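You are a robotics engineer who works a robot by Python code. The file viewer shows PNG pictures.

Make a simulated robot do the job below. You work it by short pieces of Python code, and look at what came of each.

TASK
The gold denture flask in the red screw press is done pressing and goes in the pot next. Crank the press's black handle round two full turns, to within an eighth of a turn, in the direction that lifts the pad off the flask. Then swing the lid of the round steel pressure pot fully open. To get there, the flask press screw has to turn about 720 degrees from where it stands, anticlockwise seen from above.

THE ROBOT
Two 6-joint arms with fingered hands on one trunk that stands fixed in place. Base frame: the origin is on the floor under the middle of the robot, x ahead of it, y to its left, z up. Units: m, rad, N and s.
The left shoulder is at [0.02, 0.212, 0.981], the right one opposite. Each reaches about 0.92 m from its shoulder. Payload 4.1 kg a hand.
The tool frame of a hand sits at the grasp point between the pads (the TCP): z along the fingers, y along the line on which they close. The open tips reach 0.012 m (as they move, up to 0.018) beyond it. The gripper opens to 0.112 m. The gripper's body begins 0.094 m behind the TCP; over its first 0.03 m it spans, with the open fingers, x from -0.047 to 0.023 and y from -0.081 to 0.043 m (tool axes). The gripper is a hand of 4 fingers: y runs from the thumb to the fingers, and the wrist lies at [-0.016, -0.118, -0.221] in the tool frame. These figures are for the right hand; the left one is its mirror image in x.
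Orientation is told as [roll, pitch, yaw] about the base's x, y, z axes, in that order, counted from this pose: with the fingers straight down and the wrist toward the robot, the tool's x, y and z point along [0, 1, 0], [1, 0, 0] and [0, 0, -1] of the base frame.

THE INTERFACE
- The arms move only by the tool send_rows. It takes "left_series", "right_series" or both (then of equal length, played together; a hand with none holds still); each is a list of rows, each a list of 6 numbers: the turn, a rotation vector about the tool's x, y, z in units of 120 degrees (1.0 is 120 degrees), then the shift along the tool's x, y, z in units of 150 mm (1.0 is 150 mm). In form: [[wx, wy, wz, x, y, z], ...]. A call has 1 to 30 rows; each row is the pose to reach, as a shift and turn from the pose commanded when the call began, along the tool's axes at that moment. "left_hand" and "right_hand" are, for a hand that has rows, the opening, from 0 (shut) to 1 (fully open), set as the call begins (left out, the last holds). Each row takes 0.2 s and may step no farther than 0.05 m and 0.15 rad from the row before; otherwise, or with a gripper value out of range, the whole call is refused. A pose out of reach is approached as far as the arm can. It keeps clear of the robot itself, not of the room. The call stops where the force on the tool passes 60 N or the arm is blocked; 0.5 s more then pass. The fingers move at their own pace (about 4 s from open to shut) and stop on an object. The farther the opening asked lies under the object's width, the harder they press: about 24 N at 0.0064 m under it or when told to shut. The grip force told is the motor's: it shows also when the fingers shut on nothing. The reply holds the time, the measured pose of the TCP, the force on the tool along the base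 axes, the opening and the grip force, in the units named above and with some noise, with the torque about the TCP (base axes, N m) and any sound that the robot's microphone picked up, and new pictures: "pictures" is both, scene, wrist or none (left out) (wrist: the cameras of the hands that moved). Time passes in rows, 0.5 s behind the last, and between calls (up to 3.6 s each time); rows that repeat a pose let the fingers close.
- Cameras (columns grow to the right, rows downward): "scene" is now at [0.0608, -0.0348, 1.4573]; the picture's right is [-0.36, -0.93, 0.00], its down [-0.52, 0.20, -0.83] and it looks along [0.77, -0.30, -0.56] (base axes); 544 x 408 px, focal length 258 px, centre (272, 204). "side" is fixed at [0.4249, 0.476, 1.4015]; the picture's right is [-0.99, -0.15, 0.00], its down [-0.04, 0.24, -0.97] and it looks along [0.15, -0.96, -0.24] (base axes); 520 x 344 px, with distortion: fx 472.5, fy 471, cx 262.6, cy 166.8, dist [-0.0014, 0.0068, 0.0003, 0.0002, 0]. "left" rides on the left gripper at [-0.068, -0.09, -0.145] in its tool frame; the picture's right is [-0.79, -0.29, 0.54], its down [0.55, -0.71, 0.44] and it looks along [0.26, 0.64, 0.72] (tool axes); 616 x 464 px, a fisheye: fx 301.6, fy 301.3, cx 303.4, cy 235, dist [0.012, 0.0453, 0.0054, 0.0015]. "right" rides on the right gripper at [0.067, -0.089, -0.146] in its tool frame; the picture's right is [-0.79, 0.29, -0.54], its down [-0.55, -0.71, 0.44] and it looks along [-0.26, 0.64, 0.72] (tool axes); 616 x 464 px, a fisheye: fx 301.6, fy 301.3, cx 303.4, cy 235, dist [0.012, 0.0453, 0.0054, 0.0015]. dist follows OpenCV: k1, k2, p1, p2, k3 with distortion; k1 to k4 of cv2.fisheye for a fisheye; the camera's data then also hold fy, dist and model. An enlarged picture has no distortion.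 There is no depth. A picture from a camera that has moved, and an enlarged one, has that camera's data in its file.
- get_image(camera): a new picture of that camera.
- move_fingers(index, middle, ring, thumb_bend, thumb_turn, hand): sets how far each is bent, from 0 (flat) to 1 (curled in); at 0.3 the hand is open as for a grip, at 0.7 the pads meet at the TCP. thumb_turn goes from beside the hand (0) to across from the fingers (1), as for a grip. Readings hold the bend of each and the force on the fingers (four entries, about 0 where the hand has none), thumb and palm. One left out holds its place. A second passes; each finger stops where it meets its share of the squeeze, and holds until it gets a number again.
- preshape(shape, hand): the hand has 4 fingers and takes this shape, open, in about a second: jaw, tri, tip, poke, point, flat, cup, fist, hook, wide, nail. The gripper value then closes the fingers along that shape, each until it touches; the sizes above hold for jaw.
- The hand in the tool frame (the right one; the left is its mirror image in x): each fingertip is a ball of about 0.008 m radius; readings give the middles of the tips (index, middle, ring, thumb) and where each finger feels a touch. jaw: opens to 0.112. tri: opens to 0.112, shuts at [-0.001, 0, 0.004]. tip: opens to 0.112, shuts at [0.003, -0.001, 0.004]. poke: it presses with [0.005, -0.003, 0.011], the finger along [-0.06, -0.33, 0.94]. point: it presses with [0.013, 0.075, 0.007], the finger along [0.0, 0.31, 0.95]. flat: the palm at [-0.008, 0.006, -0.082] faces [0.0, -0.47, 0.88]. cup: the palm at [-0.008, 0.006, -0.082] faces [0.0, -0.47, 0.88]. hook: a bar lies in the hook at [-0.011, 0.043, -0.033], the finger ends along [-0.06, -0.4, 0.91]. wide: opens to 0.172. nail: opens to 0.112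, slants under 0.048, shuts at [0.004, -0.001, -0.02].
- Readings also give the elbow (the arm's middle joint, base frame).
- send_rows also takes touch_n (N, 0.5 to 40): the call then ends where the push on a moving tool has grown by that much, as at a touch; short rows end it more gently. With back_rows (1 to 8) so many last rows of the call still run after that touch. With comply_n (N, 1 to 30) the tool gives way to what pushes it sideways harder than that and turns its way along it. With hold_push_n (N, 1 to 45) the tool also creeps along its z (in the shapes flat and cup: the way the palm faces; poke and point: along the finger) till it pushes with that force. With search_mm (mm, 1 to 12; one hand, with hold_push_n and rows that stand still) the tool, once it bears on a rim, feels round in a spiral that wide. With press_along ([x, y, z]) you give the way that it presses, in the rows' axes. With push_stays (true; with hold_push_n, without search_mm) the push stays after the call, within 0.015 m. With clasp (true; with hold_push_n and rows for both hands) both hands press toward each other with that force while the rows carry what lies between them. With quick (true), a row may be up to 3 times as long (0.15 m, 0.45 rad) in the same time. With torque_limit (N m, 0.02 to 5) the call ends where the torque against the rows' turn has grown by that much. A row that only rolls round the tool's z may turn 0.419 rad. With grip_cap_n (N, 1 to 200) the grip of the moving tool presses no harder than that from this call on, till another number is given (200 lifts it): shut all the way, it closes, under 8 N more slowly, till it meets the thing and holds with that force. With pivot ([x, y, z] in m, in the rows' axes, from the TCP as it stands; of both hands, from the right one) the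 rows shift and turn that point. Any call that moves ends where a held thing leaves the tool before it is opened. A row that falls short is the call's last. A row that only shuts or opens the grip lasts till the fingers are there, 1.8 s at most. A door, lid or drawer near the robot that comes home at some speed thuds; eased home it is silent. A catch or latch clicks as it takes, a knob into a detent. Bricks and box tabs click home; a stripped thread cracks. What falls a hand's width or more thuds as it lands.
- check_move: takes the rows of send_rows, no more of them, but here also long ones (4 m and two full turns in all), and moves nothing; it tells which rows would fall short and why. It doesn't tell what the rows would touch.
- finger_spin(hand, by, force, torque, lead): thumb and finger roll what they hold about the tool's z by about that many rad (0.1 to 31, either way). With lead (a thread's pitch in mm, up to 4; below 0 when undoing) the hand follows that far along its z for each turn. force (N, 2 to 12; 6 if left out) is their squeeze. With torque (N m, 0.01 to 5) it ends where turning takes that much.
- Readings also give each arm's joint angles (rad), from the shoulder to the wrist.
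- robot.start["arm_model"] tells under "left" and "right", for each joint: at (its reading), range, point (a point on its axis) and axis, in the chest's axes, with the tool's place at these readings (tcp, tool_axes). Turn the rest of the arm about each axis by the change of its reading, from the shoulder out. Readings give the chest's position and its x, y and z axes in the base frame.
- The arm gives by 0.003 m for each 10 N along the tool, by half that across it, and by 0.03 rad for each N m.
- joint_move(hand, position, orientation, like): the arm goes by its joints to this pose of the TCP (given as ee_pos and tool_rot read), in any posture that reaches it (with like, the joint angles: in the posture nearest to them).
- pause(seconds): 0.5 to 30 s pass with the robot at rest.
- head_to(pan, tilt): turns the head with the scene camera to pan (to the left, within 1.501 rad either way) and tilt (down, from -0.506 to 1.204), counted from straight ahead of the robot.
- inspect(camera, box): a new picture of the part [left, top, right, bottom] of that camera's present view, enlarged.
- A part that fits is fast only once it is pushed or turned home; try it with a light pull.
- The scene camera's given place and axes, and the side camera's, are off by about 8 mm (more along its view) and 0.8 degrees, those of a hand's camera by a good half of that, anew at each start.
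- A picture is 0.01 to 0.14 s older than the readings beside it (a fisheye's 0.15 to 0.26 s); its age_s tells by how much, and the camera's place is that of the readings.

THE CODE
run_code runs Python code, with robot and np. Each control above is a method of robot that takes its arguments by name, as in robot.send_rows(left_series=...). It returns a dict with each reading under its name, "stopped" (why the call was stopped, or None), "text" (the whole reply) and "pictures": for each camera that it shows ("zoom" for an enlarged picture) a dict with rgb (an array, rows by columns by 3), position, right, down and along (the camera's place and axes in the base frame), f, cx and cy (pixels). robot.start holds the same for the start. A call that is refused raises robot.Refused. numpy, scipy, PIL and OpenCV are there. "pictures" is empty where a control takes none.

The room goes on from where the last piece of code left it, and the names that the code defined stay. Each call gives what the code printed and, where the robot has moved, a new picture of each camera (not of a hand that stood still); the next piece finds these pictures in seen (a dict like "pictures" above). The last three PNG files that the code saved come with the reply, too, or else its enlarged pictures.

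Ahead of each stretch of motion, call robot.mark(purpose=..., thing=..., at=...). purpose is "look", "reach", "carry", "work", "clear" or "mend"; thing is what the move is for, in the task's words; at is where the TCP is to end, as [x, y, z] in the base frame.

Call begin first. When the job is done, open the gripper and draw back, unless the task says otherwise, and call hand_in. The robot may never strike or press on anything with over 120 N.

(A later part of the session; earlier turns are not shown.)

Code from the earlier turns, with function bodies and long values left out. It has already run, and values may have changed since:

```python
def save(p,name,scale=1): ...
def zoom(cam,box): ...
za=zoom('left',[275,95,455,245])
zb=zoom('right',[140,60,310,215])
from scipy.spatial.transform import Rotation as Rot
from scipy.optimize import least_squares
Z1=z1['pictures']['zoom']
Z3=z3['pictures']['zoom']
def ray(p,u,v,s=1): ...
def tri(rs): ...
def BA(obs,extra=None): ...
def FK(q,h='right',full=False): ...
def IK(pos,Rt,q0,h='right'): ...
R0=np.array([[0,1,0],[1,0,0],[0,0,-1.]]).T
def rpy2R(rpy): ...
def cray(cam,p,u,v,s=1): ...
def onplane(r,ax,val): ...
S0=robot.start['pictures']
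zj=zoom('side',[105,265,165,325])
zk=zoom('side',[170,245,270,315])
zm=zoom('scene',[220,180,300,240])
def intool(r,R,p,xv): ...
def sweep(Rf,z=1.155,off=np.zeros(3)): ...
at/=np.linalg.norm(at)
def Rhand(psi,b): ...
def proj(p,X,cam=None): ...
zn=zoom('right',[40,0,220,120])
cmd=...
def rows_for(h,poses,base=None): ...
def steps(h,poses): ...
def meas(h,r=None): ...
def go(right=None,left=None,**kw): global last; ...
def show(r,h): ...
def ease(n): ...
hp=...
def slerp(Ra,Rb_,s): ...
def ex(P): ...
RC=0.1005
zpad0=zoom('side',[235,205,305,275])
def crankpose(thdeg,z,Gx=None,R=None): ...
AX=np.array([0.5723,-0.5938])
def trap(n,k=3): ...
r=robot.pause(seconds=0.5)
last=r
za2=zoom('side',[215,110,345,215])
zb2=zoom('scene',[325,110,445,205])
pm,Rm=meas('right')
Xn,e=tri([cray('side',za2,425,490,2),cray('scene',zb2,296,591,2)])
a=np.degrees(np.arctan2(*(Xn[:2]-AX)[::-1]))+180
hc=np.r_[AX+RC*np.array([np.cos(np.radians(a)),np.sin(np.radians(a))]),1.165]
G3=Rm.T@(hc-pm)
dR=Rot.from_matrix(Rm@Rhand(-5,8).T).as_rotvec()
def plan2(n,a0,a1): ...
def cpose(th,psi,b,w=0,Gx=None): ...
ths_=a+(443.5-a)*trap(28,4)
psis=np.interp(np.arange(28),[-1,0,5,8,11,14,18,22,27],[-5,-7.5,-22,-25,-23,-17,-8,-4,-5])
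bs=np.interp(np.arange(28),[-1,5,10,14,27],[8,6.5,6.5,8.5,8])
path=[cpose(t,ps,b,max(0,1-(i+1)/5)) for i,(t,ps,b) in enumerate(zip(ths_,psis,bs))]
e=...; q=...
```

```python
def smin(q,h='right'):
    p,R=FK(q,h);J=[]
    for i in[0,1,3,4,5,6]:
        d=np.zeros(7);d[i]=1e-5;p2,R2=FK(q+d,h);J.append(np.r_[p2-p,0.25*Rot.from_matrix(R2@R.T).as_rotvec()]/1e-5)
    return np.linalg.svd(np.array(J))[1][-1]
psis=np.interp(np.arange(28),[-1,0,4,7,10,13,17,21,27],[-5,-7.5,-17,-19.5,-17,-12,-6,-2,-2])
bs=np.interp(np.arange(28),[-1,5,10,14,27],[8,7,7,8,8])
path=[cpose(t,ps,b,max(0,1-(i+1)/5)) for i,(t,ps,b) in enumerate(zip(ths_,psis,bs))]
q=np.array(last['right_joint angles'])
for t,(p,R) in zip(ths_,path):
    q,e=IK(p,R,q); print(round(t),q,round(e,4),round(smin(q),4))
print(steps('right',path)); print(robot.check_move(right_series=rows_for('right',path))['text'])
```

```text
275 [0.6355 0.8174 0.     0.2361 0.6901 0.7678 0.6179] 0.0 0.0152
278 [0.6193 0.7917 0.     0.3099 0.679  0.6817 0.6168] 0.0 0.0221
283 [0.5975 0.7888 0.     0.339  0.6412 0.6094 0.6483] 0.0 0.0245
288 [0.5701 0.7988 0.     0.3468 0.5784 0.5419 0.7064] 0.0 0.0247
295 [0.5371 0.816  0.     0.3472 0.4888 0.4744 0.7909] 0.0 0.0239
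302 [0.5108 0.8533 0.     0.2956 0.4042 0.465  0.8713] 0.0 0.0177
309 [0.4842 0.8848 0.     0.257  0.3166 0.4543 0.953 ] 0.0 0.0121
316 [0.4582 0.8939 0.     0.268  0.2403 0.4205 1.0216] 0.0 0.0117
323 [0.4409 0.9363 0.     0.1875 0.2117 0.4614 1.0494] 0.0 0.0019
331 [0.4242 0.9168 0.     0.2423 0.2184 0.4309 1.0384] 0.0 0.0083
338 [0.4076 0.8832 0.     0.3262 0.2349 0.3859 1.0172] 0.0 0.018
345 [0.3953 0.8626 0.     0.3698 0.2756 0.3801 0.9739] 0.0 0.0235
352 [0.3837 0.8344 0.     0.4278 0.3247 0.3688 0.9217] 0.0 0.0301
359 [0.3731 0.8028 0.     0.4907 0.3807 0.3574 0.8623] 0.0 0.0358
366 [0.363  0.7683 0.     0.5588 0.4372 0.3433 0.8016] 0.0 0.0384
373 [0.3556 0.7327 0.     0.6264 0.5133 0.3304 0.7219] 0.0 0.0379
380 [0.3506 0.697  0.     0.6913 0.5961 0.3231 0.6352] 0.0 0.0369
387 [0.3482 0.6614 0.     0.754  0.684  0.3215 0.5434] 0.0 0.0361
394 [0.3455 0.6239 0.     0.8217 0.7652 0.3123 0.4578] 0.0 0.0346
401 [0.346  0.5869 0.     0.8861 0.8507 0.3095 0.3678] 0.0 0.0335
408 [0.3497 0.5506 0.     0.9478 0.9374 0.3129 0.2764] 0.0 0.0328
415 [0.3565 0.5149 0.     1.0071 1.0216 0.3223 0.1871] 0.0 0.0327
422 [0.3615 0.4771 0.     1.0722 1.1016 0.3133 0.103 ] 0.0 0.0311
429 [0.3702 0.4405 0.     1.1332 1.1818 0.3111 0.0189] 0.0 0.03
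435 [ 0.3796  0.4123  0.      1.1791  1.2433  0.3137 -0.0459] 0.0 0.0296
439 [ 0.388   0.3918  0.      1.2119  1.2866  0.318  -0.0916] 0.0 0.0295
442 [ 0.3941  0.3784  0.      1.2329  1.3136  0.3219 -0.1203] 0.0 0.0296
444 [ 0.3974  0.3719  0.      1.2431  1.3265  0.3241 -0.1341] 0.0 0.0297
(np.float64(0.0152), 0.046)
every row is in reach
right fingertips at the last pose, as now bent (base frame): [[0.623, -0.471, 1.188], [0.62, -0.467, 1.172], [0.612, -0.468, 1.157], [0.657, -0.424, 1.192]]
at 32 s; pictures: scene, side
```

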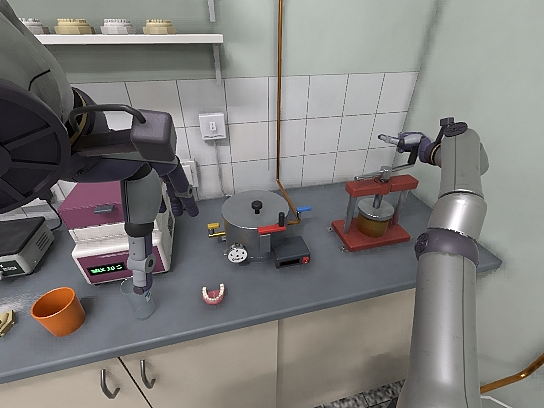

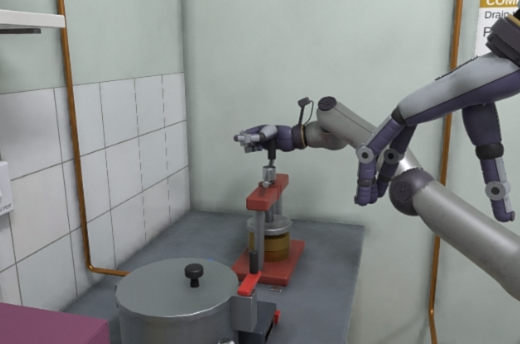

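```python
dG=np.array([0,0.88,0.47])*0.005+np.array([0,-0.47,0.88])*0.001
path=[cpose(t,ps,b,max(0,1-(i+1)/5),G3+dG*np.clip((i-2)/5,0,1)) for i,(t,ps,b) in enumerate(zip(ths_,psis,bs))]
ck=robot.check_move(right_series=rows_for('right',path))['text']; assert ck.startswith('every row'),ck
robot.mark(purpose='work',thing="the press's black handle",at=[float(v) for v in path[-1][0]])
r=go(right=path); show(r,'right')
za2=zoom('side',[215,110,345,215]); save(za2,'a.png',2)
zb2=zoom('scene',[325,110,445,205]); save(zb2,'b.png',2)
zpad3=zoom('side',[235,205,305,275]); save(zpad3,'c.png',2)
```

```text
time_s: 36.7
right_ee_pos: [0.7286, -0.4861, 1.175]
right_tool_rot: [1.461, 0.083, -0.971]
right_contact_force: [0.4, -1.4, 0.3]
right_torque: [-0.03, 0.03, 0.14]
right_gripper_width: 0.0423
right_grip_force: 0.6
right_shape: fingers
right_bend: [1.0, 1.0, 1.0, 0.42, 1.0]
right_finger forces: [0.1, 0.0, 0.0, 0.0, 0.1, 1.9]
right_fingertips: [[0.0061, -0.0212, -0.0514], [-0.0114, -0.0234, -0.0504], [-0.0272, -0.0272, -0.0559], [0.013, -0.0398, 0.0027]]
right_joint angles: [0.365, 0.541, 0.0, 0.962, 0.991, 0.332, 0.222]
right_elbow: [0.2279, -0.3868, 1.2344]
right joints allow a turn about the tool's z of: [0.0, 0.0]
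stops so far: 1, the hardest at 67 N
stopped in row 21 (right hand): the held thing left the tool; the commanded pose is now the measured one
at 37 s; pictures: scene, right, side, a.png, b.png, c.png
```

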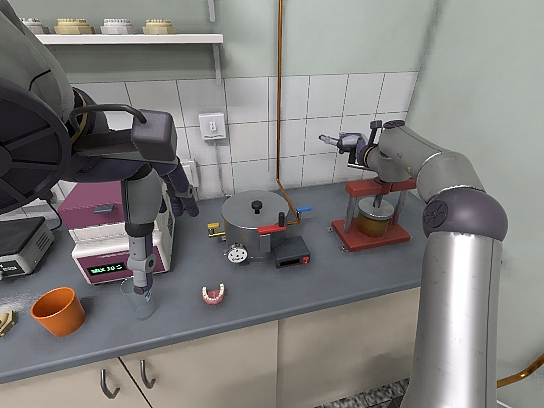

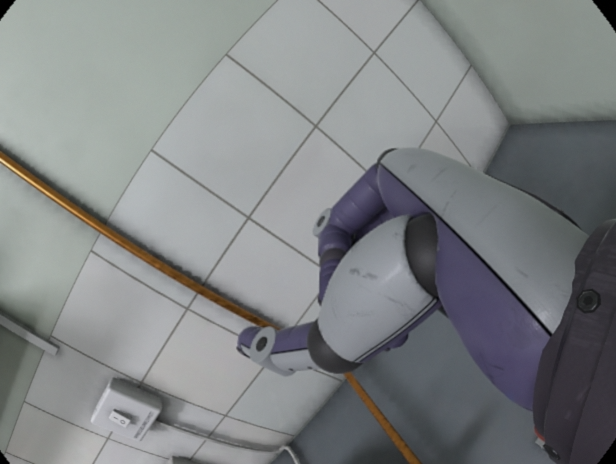

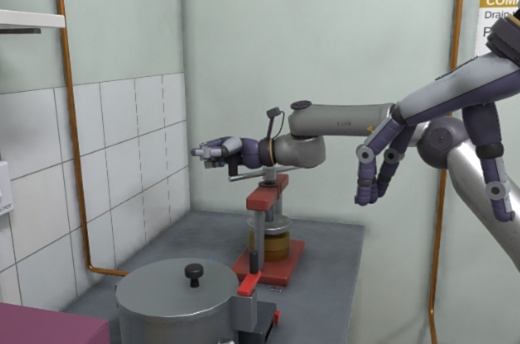

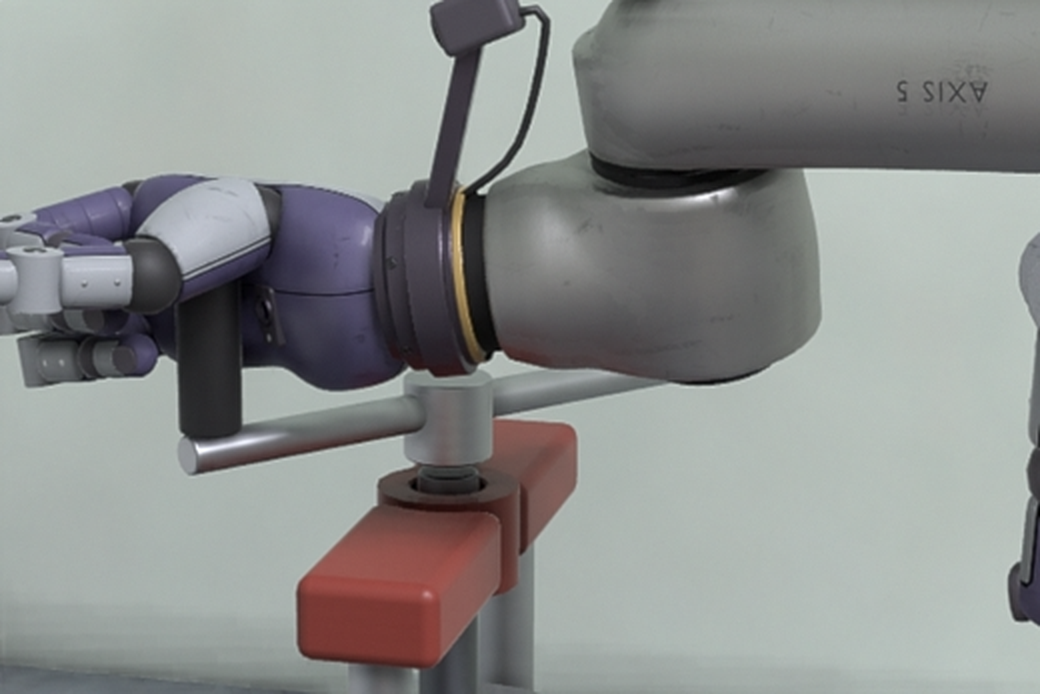

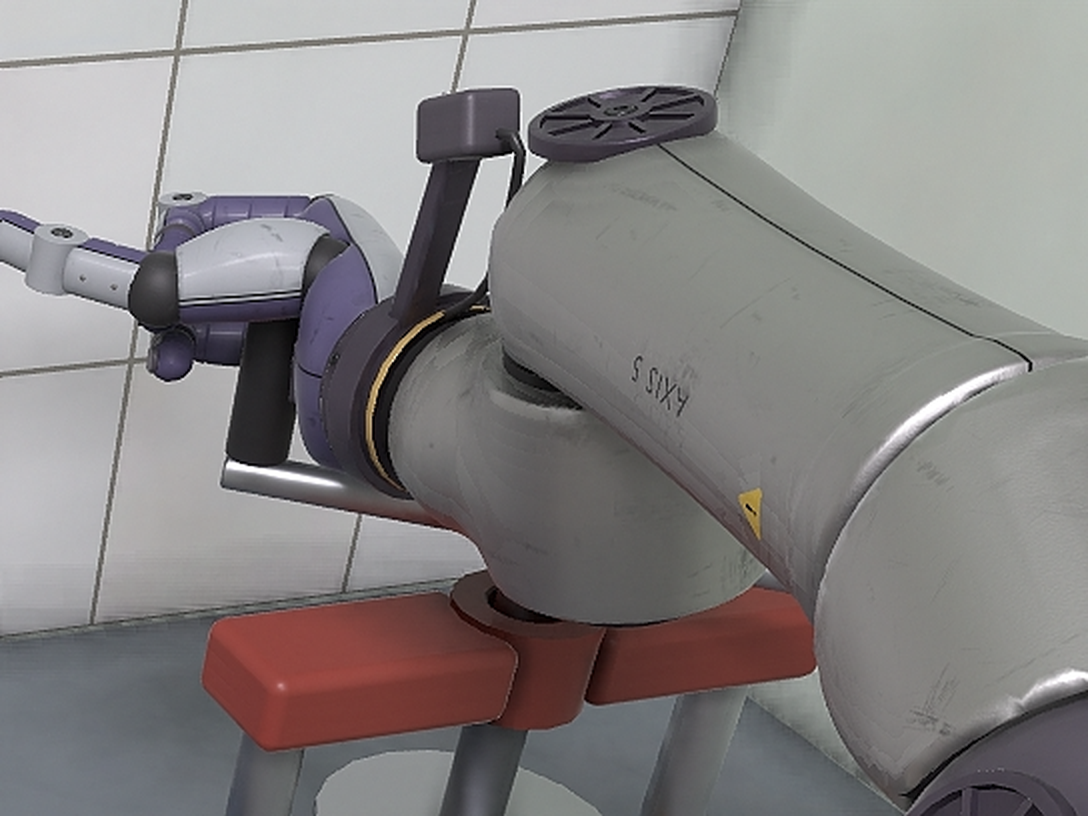

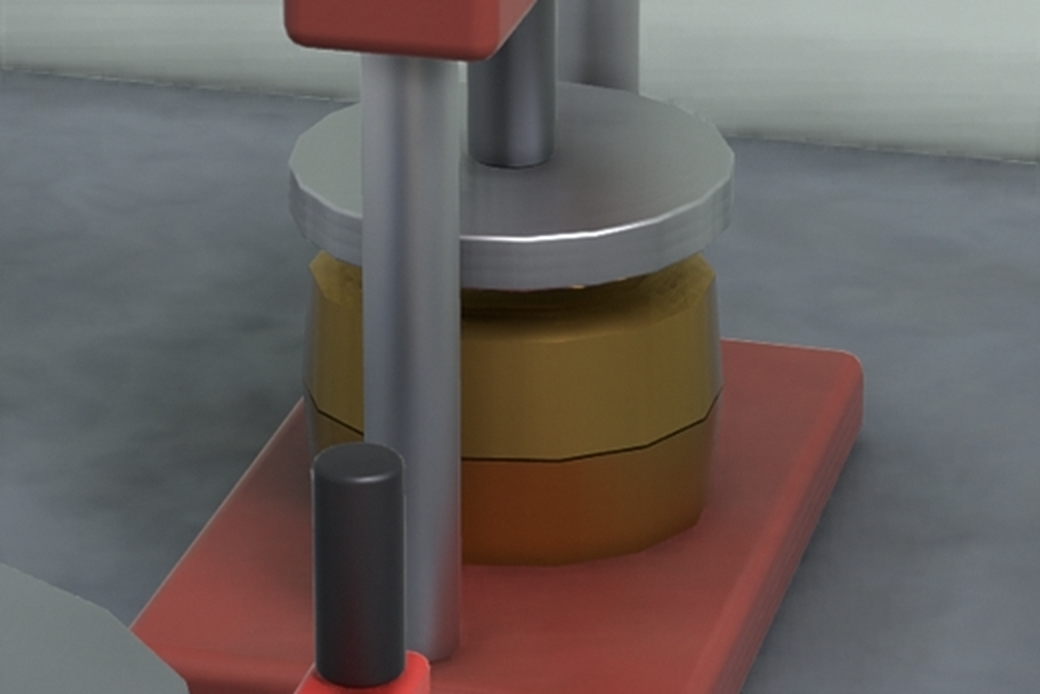

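```python
pm,Rm=meas('right')
Xn,e=tri([cray('side',za2,187,455,2),cray('scene',zb2,223,472,2)]); a=np.degrees(np.arctan2(*(Xn[:2]-AX)[::-1])); print(Xn,e,a)
hc=np.r_[AX+RC*np.array([np.cos(np.radians(a)),np.sin(np.radians(a))]),1.165]
G4=Rm.T@(hc-pm); print(G4)
path=[]
for s in trap(9,2):
    th=np.radians(a+(90-a)*s); path.append((np.r_[AX+RC*np.array([np.cos(th),np.sin(th)]),1.165]-Rm@G4,Rm))
robot.mark(purpose='work',thing="the press's black handle",at=[float(v) for v in path[-1][0]])
r=go(right=path); show(r,'right')
za2=zoom('side',[215,110,345,215]); save(za2,'a.png',2)
zb2=zoom('scene',[325,110,445,205]); save(zb2,'b.png',2)
zpad3=zoom('side',[235,205,305,275]); save(zpad3,'c.png',2)
```

```text
[ 0.6511 -0.5171  1.1169] [0.5, 0.5] 44.25298514982265
[-0.0212 -0.0157 -0.089 ]
time_s: 38.7
right_ee_pos: [0.6567, -0.4552, 1.1752]
right_tool_rot: [1.464, 0.082, -0.975]
right_contact_force: [3.3, -0.9, 0.8]
right_torque: [-0.03, -0.05, 0.17]
right_gripper_width: 0.0423
right_grip_force: 1.6
right_shape: fingers
right_bend: [1.0, 1.0, 1.0, 0.42, 1.0]
right_finger forces: [0.0, 0.1, 2.5, 0.0, 0.0, 0.0]
right_fingertips: [[0.0061, -0.0212, -0.0514], [-0.0114, -0.0234, -0.0504], [-0.0275, -0.0273, -0.0571], [0.013, -0.0398, 0.0027]]
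right_touch: [-, -, [-0.0332, 0.0176, -0.0643], -]
right_joint angles: [0.428, 0.318, 0.0, 1.342, 1.491, 0.34, -0.305]
right_elbow: [0.1571, -0.3873, 1.281]
right joints allow a turn about the tool's z of: [0.0, 0.0]
stops so far: 1, the hardest at 67 N
at 39 s; pictures: scene, right, side, a.png, b.png, c.png
```

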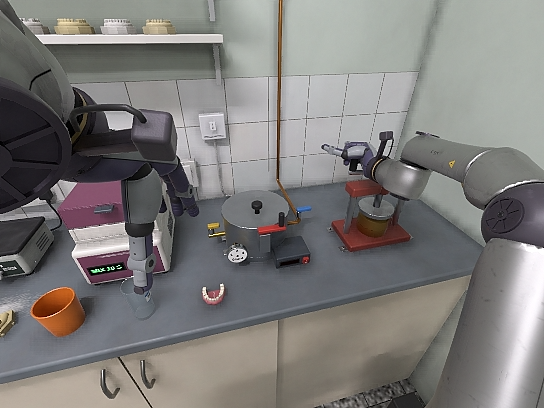

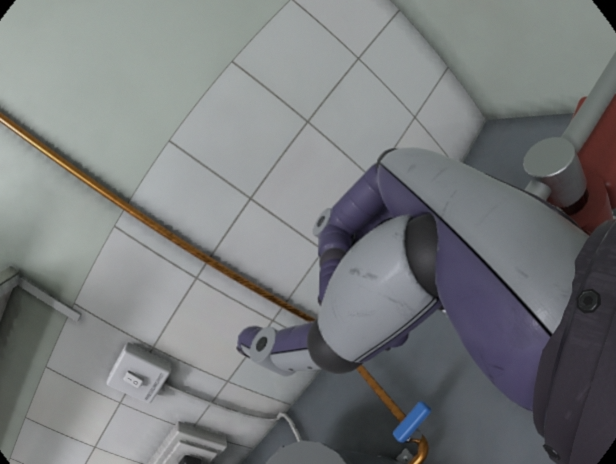

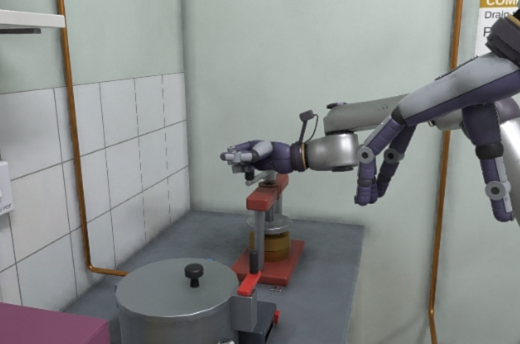

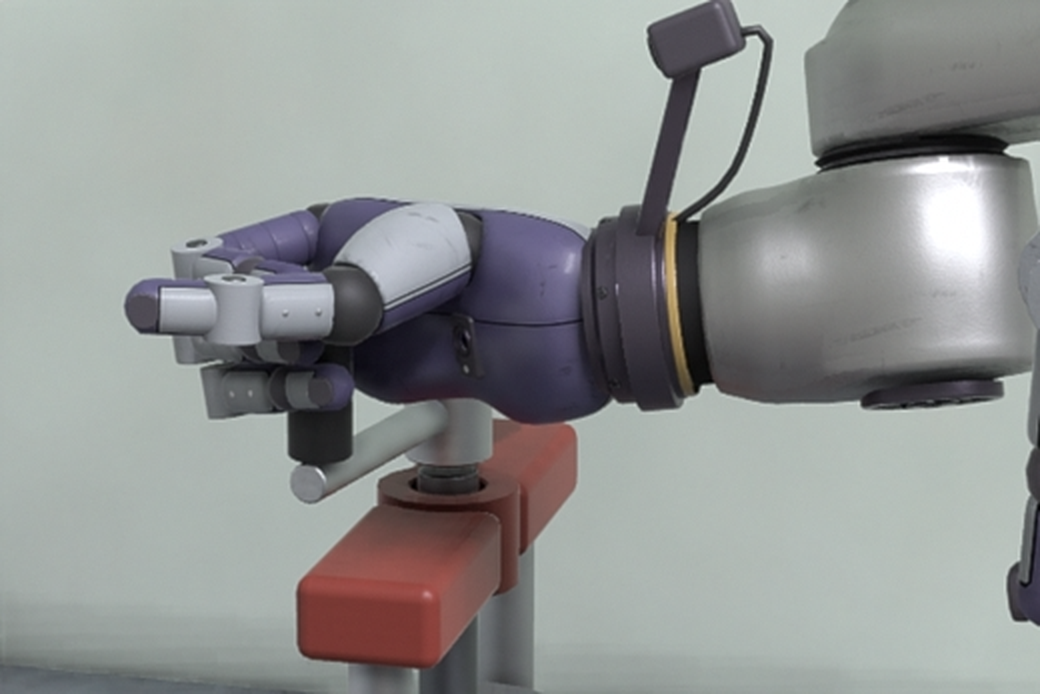

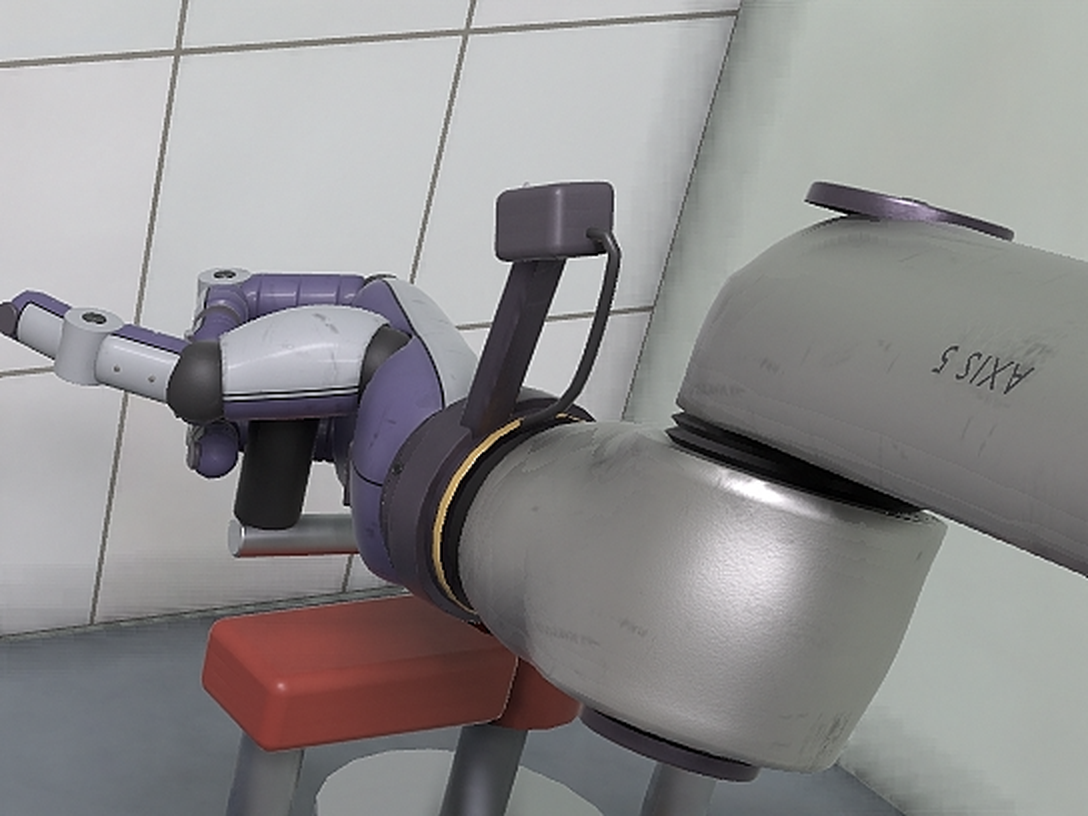

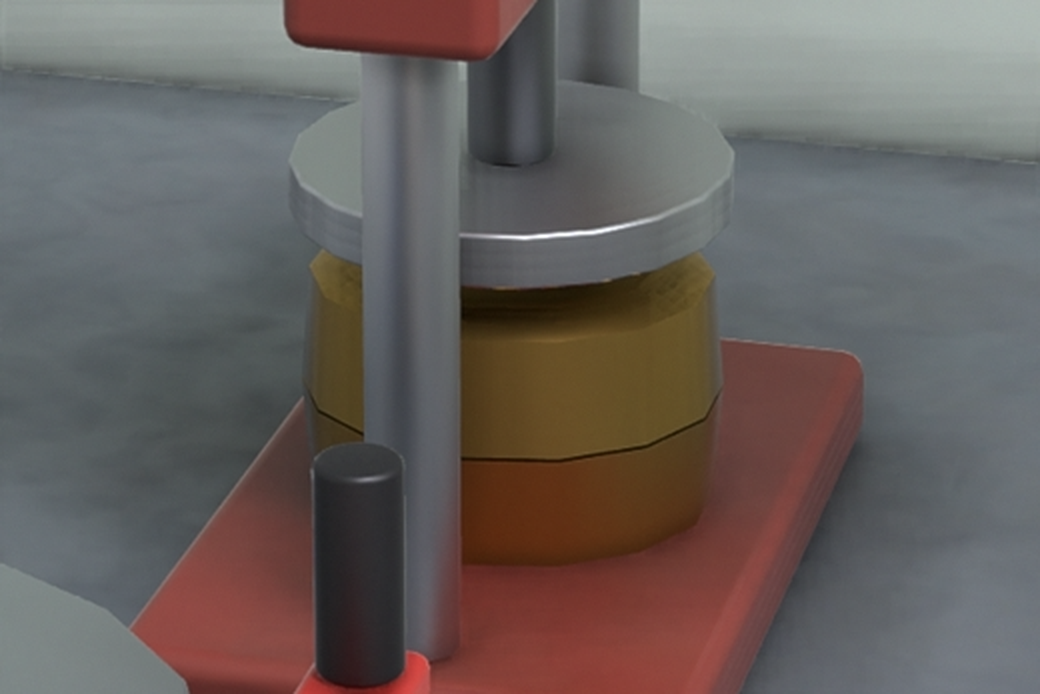

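```python
Xn,e=tri([cray('side',za2,307,484,2),cray('scene',zb2,235,538,2)]); a=np.degrees(np.arctan2(*(Xn[:2]-AX)[::-1])); print('turned',720+a-83.2,e)
HN=AX+RC*np.array([np.cos(np.radians(a)),np.sin(np.radians(a))])
print('pad rise',[round(onplane(cray('side',zpad0,511,v,2),1,-0.583)[2],4) for v in(210,185,174,164)])
kb,e=tri([cray('scene',Z1,261,157),cray('side',Z3,246,192),cray('left',za,315,467,1.6),cray('right',zb,541,393,1.6)]);print('knob base',kb,e)
print('knob base2',tri([cray('side',zk,269,407,2),cray('scene',zm,506,447,2)]),'top',tri([cray('side',zk,262,222,2),cray('scene',zm,502,318,2)]))
o,d1=cray('side',zk,168,260,2);o,d2=cray('side',zk,358,260,2);print('dia',np.linalg.norm(d1-d2)*np.linalg.norm(kb-o))
zl=kb[2]
pts=[onplane(cray('left',za,u,v,1.6),2,zl) for u,v in [(80,541),(88,592),(118,627),(165,648),(226,649),(297,629),(368,590),(502,410),(483,291),(443,265),(385,257),(320,268),(255,298),(108,440)]]
pts+=[onplane(cray('scene',Z1,u,v),2,zl) for u,v in [(129,141),(132,163),(143,184),(166,202),(197,214),(236,218),(379,148),(375,123),(250,75)]]
pts+=[onplane(cray('side',zj,u,v,2),2,zl) for u,v in [(295,350),(350,455),(480,537),(660,586),(918,599),(540,43)]]
pts=np.array(pts)
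rr=least_squares(lambda x:np.hypot(pts[:,0]-x[0],pts[:,1]-x[1])-x[2],[0.65,-0.2,0.1]);print('lid',rr.x,np.abs(rr.fun).max())
print('hinge block corner',onplane(cray('side',zj,286,238,2),2,zl))
print('blue in',tri([cray('left',za,525,255,1.6),cray('right',zb,825,668,1.6),cray('scene',Z1,414,146)]))
print('blue out',tri([cray('left',za,584,188,1.6),cray('right',zb,888,718,1.6),cray('scene',Z1,456,141)]))
print('lever end',tri([cray('left',za,578,422,1.6),cray('right',zb,520,583,1.6),cray('scene',zm,893,648,2)]))
print('mixer top corner',tri([cray('right',zn,585,270,1.6),cray('side',S0['side'],108,320)]))
print('beaker base',onplane(cray('right',zn,285,685,1.6),2,0.882))
```

```text
turned 709.6043249668226 [0.0, 0.0]
pad rise [np.float64(0.9832), np.float64(0.9897), np.float64(0.9926), np.float64(0.9952)]
knob base [ 0.6481 -0.2198  1.0124] [0.9, 2.0, 1.1, 0.6]
knob base2 (array([ 0.6473, -0.2198,  1.0113]), [0.8, 0.8]) top (array([ 0.6468, -0.2196,  1.0454]), [0.5, 0.5])
dia 0.032330801071233616
lid [ 0.6767 -0.2226  0.1029] 0.003202838471495967
hinge block corner [ 0.7804 -0.1996  1.0124]
blue in (array([ 0.6815, -0.3748,  0.9632]), [1.1, 0.5, 1.5])
blue out (array([ 0.6728, -0.4112,  0.9673]), [0.9, 1.0, 0.4])
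lever end (array([ 0.5428, -0.2647,  1.0212]), [0.3, 0.7, 0.8])
mixer top corner (array([0.6596, 0.0491, 1.1111]), [0.5, 0.5])
beaker base [0.5295 0.1109 0.882 ]
at 39 s; pictures: none, as the robot has not moved
```

```python
yb_=np.radians(-6.7); XB=np.array([np.cos(yb_),np.sin(yb_),0]); YB=np.array([-XB[1],XB[0],0]); ZB=np.array([0,0,1.])
LC=np.array([0.6767,-0.2231,1.012]); HG=LC+0.099*XB; HG[2]=1.007
KN=np.array([0.647,-0.2197,1.037])
def Rlid(al): return Rot.from_rotvec(YB*np.radians(al)).as_matrix()
def lidpt(X,al): return HG+Rlid(al)@(X-HG)
print(lidpt(KN,24))
def Rleft(yaw,a,b): return Rot.from_euler('ZY',[yaw,-a],degrees=True).as_matrix()@R0@Rot.from_euler('y',b,degrees=True).as_matrix()
ql0=np.array(last['left_joint angles'])
print(Rleft(-50,15,30)[:,0])
for a_,b_ in [(25,0),(20,-20),(15,-30),(18,-30),(15,-40),(10,-45),(20,20),(15,30),(15,40)]:
    for yaw in ([-35] if b_==0 else [-10,-30,-45,-60,-75]):
        R=Rleft(yaw,a_,b_); q,e=IK(KN,R,np.array([-1.1,0.6,0,1,-0.9,0.8,0.8]),'left'); q2,e2=IK(lidpt(KN,24),Rlid(9)@R,q,'left')
        if e2<0.012: print(a_,b_,yaw,'x_z',R[2,0].round(2),q,round(e,4),q2,round(e2,4),round(smin(q2,'left'),3))
```

```text
[ 0.6702 -0.2224  1.0868]
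[0.5802 0.6558 0.483 ]
25 0 -35 x_z -0.0 [-0.6222  0.9067  0.      1.3745 -1.7904  0.1706  1.5607] 0.0 [-0.7313  1.23    0.      0.2997 -0.3038  0.8821  0.132 ] 0.0039 0.0
20 -20 -10 x_z -0.32 [-0.6489  0.9061  0.      1.3913 -1.6877  0.2951  1.9168] 0.0 [-0.7413  1.2311  0.      0.3287 -0.434   0.9193  0.6637] 0.0019 0.0
15 -30 -10 x_z -0.48 [-0.6223  0.9055  0.      1.3624 -1.3306  0.1424  1.6783] 0.0 [-0.6899  1.2292  0.      0.2772 -0.2121  0.9375  0.6167] 0.0047 0.0
18 -30 -10 x_z -0.48 [-0.5464  0.8939  0.      1.3983 -2.0772  0.0906  2.3534] 0.0 [-0.6914  1.1438  0.      0.4912 -0.2503  0.7839  0.6419] 0.0 0.018
15 -40 -10 x_z -0.62 [-0.6398  0.9211  0.      1.2484 -0.2924  0.0817  0.7536] 0.0 [-0.6395  1.1227  0.      0.5123 -0.02    0.7431  0.5665] 0.0 0.025
10 -45 -10 x_z -0.7 [-0.6118  0.9585  0.      1.0515  0.2116  0.284   0.3398] 0.0 [-0.6114  1.247   0.      0.2062  0.0836  0.956   0.5825] 0.0015 0.0
20 20 -45 x_z 0.32 [-0.7246  0.9514  0.      1.3002 -1.5105  0.3781  1.0354] 0.0 [-0.788   1.2398  0.      0.3474 -0.518   0.892   0.013 ] 0.0106 0.0
15 40 -60 x_z 0.62 [-0.7168  0.9469  0.      1.3761 -1.8796  0.4053  1.0297] 0.0 [-0.8148  1.2553  0.      0.3648 -0.5984  0.8592 -0.2754] 0.0002 0.0
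15 40 -75 x_z 0.62 [-0.5916  0.9074  0.      1.3663 -2.2996  0.072   1.245 ] 0.0 [-0.7509  1.1649  0.      0.4492 -0.2317  0.7736 -0.6888] 0.0 0.015
at 39 s; pictures: none, as the robot has not moved
```

```python
def Rtool(yaw,a,b=0): return Rot.from_euler('ZY',[yaw,-a],degrees=True).as_matrix()@R0@Rot.from_euler('y',b,degrees=True).as_matrix()
for yaw in [-7,20,45,70]:
  for a_ in [5,12]:
    for al,fr in [(25,0.6),(25,1),(35,0.6)]:
        R=Rtool(yaw,a_); q,e=IK(KN,R,np.array([0,0.3,0,1.2,0.2,1,0]),'right'); q2,e2=IK(lidpt(KN,al),Rlid(al*fr)@R,q)
        print(yaw,a_,al,fr,q.round(2),round(e,4),q2.round(2),round(e2,4),round(smin(q2),3))
FT=np.array([0.011,0.118,-0.023])
print('left')
for yaw in [10,0,-10,-20,-30]:
  for tipdown in [20,10,0]:
    R=Rtool(yaw,28-tipdown); o=[]; q=np.array([-0.9,0.7,0,1.3,-1,0.7,1])
    for X in [np.array([0.57,-0.13,1.04]),np.array([0.625,-0.17,1.04]),lidpt(LC-0.045*XB+0.03*YB-0.018*ZB,60),lidpt(LC-0.02*XB+0.03*YB-0.018*ZB,105)]:
        q,e=IK(X-R@FT,R,q,'left'); o.append((q[3:6].round(2),round(e,3),round(smin(q,'left'),3)))
    print(yaw,tipdown,*[ '%s %.3f %.3f |'%t for t in o])
```

```text
-7 5 25 0.6 [-0.24  0.49  0.    1.58 -0.99  0.61  0.94] 0.0 [-0.27  0.95  0.    0.33 -0.49  1.47  0.26] 0.0036 0.0
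-7 5 25 1 [-0.24  0.49  0.    1.58 -0.99  0.61  0.94] 0.0 [-0.27  0.96  0.    0.32 -0.47  1.53  0.26] 0.0306 0.0
-7 5 35 0.6 [-0.24  0.49  0.    1.58 -0.99  0.61  0.94] 0.0 [-0.28  0.94  0.    0.33 -0.49  1.47  0.27] 0.0338 0.0
-7 12 25 0.6 [-0.19  0.43  0.    1.78 -1.42  0.47  1.33] 0.0 [-0.28  0.7   0.    0.9  -0.58  1.09  0.45] 0.0 0.043
-7 12 25 1 [-0.19  0.43  0.    1.78 -1.42  0.47  1.33] 0.0 [-0.27  0.95  0.    0.33 -0.48  1.49  0.26] 0.0118 0.0
-7 12 35 0.6 [-0.19  0.43  0.    1.78 -1.42  0.47  1.33] 0.0 [-0.28  0.94  0.    0.33 -0.51  1.42  0.27] 0.0148 0.0
20 5 25 0.6 [-0.17  0.52  0.    1.33 -0.25  0.63 -0.15] 0.0 [-0.18  0.93  0.    0.26 -0.14  1.48 -0.22] 0.0145 0.0
20 5 25 1 [-0.17  0.52  0.    1.33 -0.25  0.63 -0.15] 0.0 [-0.18  0.94  0.    0.25 -0.13  1.55 -0.17] 0.0401 0.0
20 5 35 0.6 [-0.17  0.52  0.    1.33 -0.25  0.63 -0.15] 0.0 [-0.19  0.92  0.    0.26 -0.15  1.48 -0.19] 0.0439 0.0
20 12 25 0.6 [-0.15  0.46  0.    1.48 -0.22  0.42 -0.18] 0.0 [-0.17  0.82  0.    0.5  -0.1   1.29 -0.23] 0.0 0.022
20 12 25 1 [-0.15  0.46  0.    1.48 -0.22  0.42 -0.18] 0.0 [-0.16  0.93  0.    0.25 -0.09  1.51 -0.19] 0.0223 0.0
20 12 35 0.6 [-0.15  0.46  0.    1.48 -0.22  0.42 -0.18] 0.0 [-0.17  0.92  0.    0.25 -0.11  1.44 -0.2 ] 0.026 0.0
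45 5 25 0.6 [-0.08  0.66  0.    0.92  0.18  1.05 -0.84] 0.0 [-0.1   0.94  0.    0.19  0.14  1.57 -0.62] 0.0374 0.0
45 5 25 1 [-0.08  0.66  0.    0.92  0.18  1.05 -0.84] 0.0 [-0.09  0.95  0.    0.19  0.16  1.63 -0.54] 0.0608 0.0
45 5 35 0.6 [-0.08  0.66  0.    0.92  0.18  1.05 -0.84] 0.0 [-0.1   0.93  0.    0.19  0.14  1.56 -0.56] 0.0654 0.0
45 12 25 0.6 [-0.04  0.61  0.    1.04  0.33  0.93 -0.98] 0.0 [-0.06  0.94  0.    0.17  0.23  1.55 -0.64] 0.0235 0.0
45 12 25 1 [-0.04  0.61  0.    1.04  0.33  0.93 -0.98] 0.0 [-0.06  0.95  0.    0.17  0.24  1.6  -0.54] 0.0459 0.0
45 12 35 0.6 [-0.04  0.61  0.    1.04  0.33  0.93 -0.98] 0.0 [-0.07  0.93  0.    0.18  0.23  1.54 -0.57] 0.0507 0.0
70 5 25 0.6 [-0.03  1.    0.    0.15  0.34  1.69 -1.14] 0.0072 [-0.04  0.96  0.    0.15  0.35  1.7  -0.96] 0.0686 0.0
70 5 25 1 [-0.03  1.    0.    0.15  0.34  1.69 -1.14] 0.0072 [-0.02  0.97  0.    0.14  0.4   1.75 -0.85] 0.0898 0.0
70 5 35 0.6 [-0.03  1.    0.    0.15  0.34  1.69 -1.14] 0.0072 [-0.04  0.95  0.    0.15  0.37  1.68 -0.89] 0.0953 0.0
70 12 25 0.6 [ 0.02  1.01  0.    0.13  0.47  1.7  -1.16] 0.0016 [ 0.01  0.97  0.    0.13  0.48  1.69 -0.95] 0.0596 0.0
70 12 25 1 [ 0.02  1.01  0.    0.13  0.47  1.7  -1.16] 0.0016 [ 0.02  0.98  0.    0.12  0.51  1.73 -0.83] 0.079 0.0
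70 12 35 0.6 [ 0.02  1.01  0.    0.13  0.47  1.7  -1.16] 0.0016 [ 0.01  0.96  0.    0.12  0.49  1.67 -0.87] 0.085 0.0
left
10 20 [ 1.75 -1.17  1.01] 0.000 0.075 | [ 1.41 -1.11  1.05] 0.000 0.065 | [ 0.4  -0.92  1.36] 0.011 0.000 | [ 0.42 -1.    1.08] 0.056 0.000 |
10 10 [ 1.9  -1.46  1.05] 0.000 0.080 | [ 1.59 -1.41  1.04] 0.000 0.072 | [ 0.87 -1.17  1.17] 0.000 0.037 | [ 0.43 -1.16  1.05] 0.036 0.000 |
10 0 [ 1.99 -1.7   1.16] 0.000 0.090 | [ 1.71 -1.68  1.13] 0.000 0.082 | [ 1.17 -1.48  1.11] 0.000 0.057 | [ 0.44 -1.36  1.02] 0.019 0.000 |
0 20 [ 1.91 -1.3   0.84] 0.000 0.067 | [ 1.61 -1.21  0.87] 0.000 0.062 | [ 0.79 -0.89  1.15] 0.000 0.032 | [ 0.4  -0.89  1.05] 0.039 0.000 |
0 10 [ 2.07 -1.68  0.9 ] 0.000 0.073 | [ 1.8  -1.61  0.87] 0.000 0.068 | [ 1.23 -1.26  0.93] 0.000 0.053 | [ 0.42 -1.04  0.99] 0.015 0.000 |
0 0 [ 2.16 -1.96  1.06] 0.000 0.086 | [ 1.9  -1.92  1.  ] 0.000 0.081 | [ 1.45 -1.66  0.91] 0.000 0.063 | [ 0.72 -1.37  0.86] 0.000 0.022 |
-10 20 [ 2.04 -1.44  0.68] 0.000 0.056 | [ 1.76 -1.31  0.69] 0.000 0.053 | [ 1.06 -0.87  0.93] 0.000 0.046 | [ 0.39 -0.74  1.02] 0.026 0.000 |
-10 10 [ 2.18 -1.93  0.75] 0.000 0.065 | [ 1.93 -1.84  0.71] 0.000 0.060 | [ 1.43 -1.35  0.72] 0.000 0.049 | [ 0.41 -0.87  0.93] 0.001 0.000 |
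-10 0 [ 2.27 -2.26  0.95] 0.000 0.083 | [ 2.02 -2.21  0.87] 0.000 0.078 | [ 1.62 -1.87  0.71] 0.000 0.058 | [ 1.08 -1.57  0.62] 0.000 0.036 |
-20 20 [ 2.11 -1.57  0.5 ] 0.000 0.043 | [ 1.84 -1.39  0.51] 0.000 0.041 | [ 1.17 -0.78  0.78] 0.000 0.047 | [ 0.36 -0.58  1.  ] 0.020 0.000 |
-20 10 [ 2.24 -2.22  0.59] 0.000 0.056 | [ 2.   -2.1   0.54] 0.000 0.051 | [ 1.53 -1.39  0.51] 0.000 0.037 | [ 0.78 -0.82  0.67] 0.000 0.024 |
-20 0 [ 2.31 -2.59  0.82] 0.000 0.080 | [ 2.06 -2.52  0.72] 0.000 0.074 | [ 1.69 -2.12  0.5 ] 0.000 0.048 | [ 1.21 -1.7   0.39] 0.000 0.028 |
-30 20 [ 2.14 -1.64  0.32] 0.000 0.028 | [ 1.87 -1.35  0.34] 0.000 0.027 | [ 1.16 -0.59  0.71] 0.000 0.047 | [ 0.32 -0.39  0.99] 0.020 0.000 |
-30 10 [ 2.21 -2.59  0.39] 0.000 0.044 | [ 1.99 -2.42  0.33] 0.000 0.039 | [ 1.56 -1.26  0.33] 0.000 0.023 | [ 0.72 -0.51  0.63] 0.000 0.026 |
-30 0 [ 2.27 -2.86  0.65] 0.007 0.071 | [ 2.03 -2.86  0.55] 0.003 0.064 | [ 1.67 -2.47  0.27] 0.000 0.032 | [ 1.24 -1.69  0.16] 0.000 0.013 |
at 39 s; pictures: none, as the robot has not moved
```

```python
def sm(t): t=np.clip(t,0,1); return 3*t*t-2*t**3
def bez(Ps,s):
    Ps=[np.array(p,float) for p in Ps]
    while len(Ps)>1: Ps=[a*(1-s)+b*s for a,b in zip(Ps,Ps[1:])]
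    return Ps[0]
Rk=Rtool(-6.7,11); KN=np.array([0.647,-0.2197,1.0355]); pk=KN-Rk@np.array([-0.001,0,0])
p0,Ra=cmd['right']; n=30
pathR=[]
for i in range(n):
    t=(i+1)/n; s=0.5*sm(t)+0.5*trap(n,3)[i]
    pathR.append((bez([p0,p0+[0,-0.012,0.13],[0.645,-0.26,1.30],pk+[-0.008,0,0.11],pk],s),slerp(Ra,Rk,sm((t-0.15)/0.7))))
Rl1=Rtool(-12,18); FW=np.array([0.55,-0.15,1.062]); pw=FW-Rl1@FT
pl0,Rl0=cmd['left']
pathL=[(pl0+(pw-pl0)*s,slerp(Rl0,Rl1,s)) for s in ease(n)]
print(steps('right',pathR),steps('left',pathL))
q=np.array(last['right_joint angles']);ql=np.array(last['left_joint angles'])
hp2=np.vstack([hp,[[-0.04,-0.06,-0.14],[0,-0.064,0],[0,-0.045,-0.06]]])
for (p,R),(pl_,Rl_) in zip(pathR,pathL):
    W=p+hp2@R.T; q,e=IK(p,R,q); ql,el=IK(pl_,Rl_,ql,'left')
    dh=np.sqrt(np.sum((W[:,:2]-HN)**2,1)+np.clip(W[:,2]-1.1835,0,9)**2).min()
    print(p.round(3),q.round(2),round(e,3),round(smin(q),3),'dh',dh.round(3),'| L',ql.round(2),round(el,3))
print(FK(ql,'left',True)[2],FK(q,'right',True)[2])
print(robot.check_move(right_series=rows_for('right',pathR),left_series=rows_for('left',pathL))['text'])
```

```text
(np.float64(0.0196), 0.116) (np.float64(0.0153), 0.019)
[ 0.657 -0.456  1.178] [ 0.42  0.32  0.    1.33  1.43  0.33 -0.24] 0.0 0.029 dh 0.033 | L [-1.14  0.13  0.    1.54 -0.57  1.3   0.73] 0.0
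[ 0.657 -0.456  1.185] [ 0.4   0.31  0.    1.31  1.37  0.32 -0.18] 0.0 0.029 dh 0.033 | L [-1.14  0.12  0.    1.55 -0.57  1.29  0.73] 0.0
[ 0.656 -0.456  1.195] [ 0.38  0.3   0.    1.3   1.28  0.31 -0.08] 0.0 0.029 dh 0.033 | L [-1.14  0.13  0.    1.57 -0.58  1.27  0.75] 0.0
[ 0.656 -0.453  1.208] [0.35 0.29 0.   1.28 1.17 0.29 0.03] 0.0 0.028 dh 0.03 | L [-1.14  0.13  0.    1.59 -0.59  1.25  0.76] 0.0
[ 0.656 -0.449  1.22 ] [0.32 0.28 0.   1.28 1.06 0.27 0.14] 0.0 0.027 dh 0.026 | L [-1.14  0.13  0.    1.62 -0.61  1.22  0.78] 0.0
[ 0.656 -0.442  1.23 ] [0.28 0.27 0.   1.28 0.91 0.25 0.28] 0.0 0.026 dh 0.025 | L [-1.13  0.13  0.    1.66 -0.62  1.18  0.81] 0.0
[ 0.655 -0.433  1.24 ] [0.24 0.26 0.   1.28 0.73 0.23 0.42] 0.0 0.026 dh 0.031 | L [-1.13  0.13  0.    1.69 -0.65  1.15  0.84] 0.0
[ 0.654 -0.422  1.248] [0.19 0.24 0.   1.29 0.53 0.23 0.57] 0.0 0.025 dh 0.042 | L [-1.12  0.14  0.    1.73 -0.67  1.1   0.88] 0.0
[ 0.653 -0.409  1.254] [0.14 0.23 0.   1.31 0.33 0.23 0.71] 0.0 0.025 dh 0.054 | L [-1.11  0.14  0.    1.77 -0.7   1.06  0.92] 0.0
[ 0.652 -0.394  1.258] [0.1  0.23 0.   1.32 0.14 0.25 0.82] 0.0 0.025 dh 0.067 | L [-1.11  0.15  0.    1.81 -0.74  1.02  0.97] 0.0
[ 0.651 -0.378  1.259] [ 0.06  0.22  0.    1.34 -0.02  0.27  0.9 ] 0.0 0.027 dh 0.081 | L [-1.1   0.16  0.    1.85 -0.78  0.97  1.02] 0.0
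[ 0.65  -0.361  1.257] [ 0.02  0.22  0.    1.34 -0.15  0.31  0.95] 0.0 0.029 dh 0.096 | L [-1.09  0.18  0.    1.89 -0.83  0.93  1.08] 0.0
[ 0.649 -0.345  1.254] [-0.02  0.23  0.    1.35 -0.26  0.36  0.96] 0.0 0.031 dh 0.11 | L [-1.08  0.19  0.    1.93 -0.89  0.88  1.15] 0.0
[ 0.648 -0.328  1.247] [-0.06  0.24  0.    1.35 -0.36  0.41  0.97] 0.0 0.034 dh 0.124 | L [-1.07  0.21  0.    1.97 -0.95  0.84  1.22] 0.0
[ 0.647 -0.311  1.238] [-0.1   0.25  0.    1.35 -0.44  0.46  0.96] 0.0 0.037 dh 0.138 | L [-1.06  0.23  0.    2.01 -1.02  0.8   1.3 ] 0.0
[ 0.646 -0.296  1.227] [-0.14  0.26  0.    1.36 -0.52  0.5   0.94] 0.0 0.04 dh 0.152 | L [-1.04  0.25  0.    2.04 -1.09  0.77  1.39] 0.0
[ 0.646 -0.281  1.214] [-0.17  0.28  0.    1.37 -0.59  0.54  0.92] 0.0 0.042 dh 0.165 | L [-1.03  0.28  0.    2.07 -1.18  0.74  1.48] 0.0
[ 0.645 -0.269  1.2  ] [-0.2   0.3   0.    1.39 -0.66  0.57  0.91] 0.0 0.043 dh 0.178 | L [-1.01  0.3   0.    2.1  -1.26  0.72  1.57] 0.0
[ 0.644 -0.257  1.184] [-0.23  0.32  0.    1.41 -0.73  0.6   0.89] 0.0 0.045 dh 0.19 | L [-1.    0.33  0.    2.12 -1.34  0.71  1.66] 0.0
[ 0.644 -0.247  1.167] [-0.25  0.34  0.    1.44 -0.79  0.62  0.89] 0.0 0.046 dh 0.202 | L [-0.98  0.36  0.    2.14 -1.43  0.7   1.75] 0.0
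[ 0.644 -0.239  1.15 ] [-0.26  0.36  0.    1.47 -0.85  0.63  0.89] 0.0 0.047 dh 0.212 | L [-0.97  0.39  0.    2.15 -1.5   0.7   1.83] 0.0
[ 0.644 -0.233  1.132] [-0.27  0.38  0.    1.5  -0.91  0.63  0.9 ] 0.0 0.047 dh 0.222 | L [-0.95  0.41  0.    2.16 -1.57  0.7   1.9 ] 0.0
[ 0.644 -0.228  1.115] [-0.27  0.39  0.    1.54 -0.97  0.62  0.93] 0.0 0.047 dh 0.23 | L [-0.94  0.44  0.    2.16 -1.64  0.7   1.97] 0.0
[ 0.644 -0.224  1.098] [-0.27  0.4   0.    1.58 -1.04  0.6   0.97] 0.0 0.046 dh 0.235 | L [-0.93  0.47  0.    2.17 -1.69  0.71  2.03] 0.0
[ 0.645 -0.222  1.082] [-0.26  0.41  0.    1.63 -1.1   0.58  1.02] 0.0 0.044 dh 0.239 | L [-0.92  0.49  0.    2.17 -1.73  0.72  2.08] 0.0
[ 0.645 -0.22   1.068] [-0.24  0.42  0.    1.67 -1.17  0.55  1.09] 0.0 0.042 dh 0.241 | L [-0.92  0.51  0.    2.17 -1.77  0.72  2.12] 0.0
[ 0.646 -0.219  1.054] [-0.23  0.43  0.    1.71 -1.24  0.52  1.17] 0.0 0.04 dh 0.242 | L [-0.91  0.52  0.    2.17 -1.8   0.73  2.15] 0.0
[ 0.647 -0.219  1.045] [-0.21  0.43  0.    1.73 -1.3   0.5   1.22] 0.0 0.039 dh 0.242 | L [-0.91  0.54  0.    2.17 -1.82  0.74  2.17] 0.0
[ 0.647 -0.219  1.038] [-0.2   0.44  0.    1.75 -1.33  0.49  1.26] 0.0 0.038 dh 0.243 | L [-0.9   0.54  0.    2.17 -1.83  0.74  2.18] 0.0
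[ 0.647 -0.219  1.036] [-0.2   0.44  0.    1.75 -1.35  0.48  1.27] 0.0 0.038 dh 0.243 | L [-0.9   0.55  0.    2.17 -1.84  0.74  2.19] 0.0
[array([0.0191, 0.1567, 0.8282]), array([0.0191, 0.212 , 0.9796]), array([0.0549, 0.202 , 1.0849]), array([0.1577, 0.1492, 1.3212]), array([0.2013, 0.0744, 1.2775]), array([ 0.2715, -0.0851,  1.1776]), array([ 0.3276, -0.0971,  1.1375])] [array([ 0.0191, -0.1565,  0.8282]), array([ 0.0191, -0.2118,  0.9796]), array([ 0.0656, -0.2376,  1.0778]), array([ 0.2061, -0.2864,  1.2948]), array([ 0.2984, -0.2609,  1.2798]), array([ 0.488 , -0.2166,  1.2302]), array([ 0.5397, -0.2227,  1.1833])]
every row is in reach
left fingertips at the last pose, as now bent (base frame): [[0.503, -0.162, 1.019], [0.509, -0.14, 1.019], [0.512, -0.117, 1.023], [0.387, -0.126, 0.982]]
right fingertips at the last pose, as now bent (base frame): [[0.62, -0.209, 1.082], [0.615, -0.225, 1.081], [0.609, -0.24, 1.087], [0.613, -0.201, 1.026]]
at 39 s; pictures: scene, side
```

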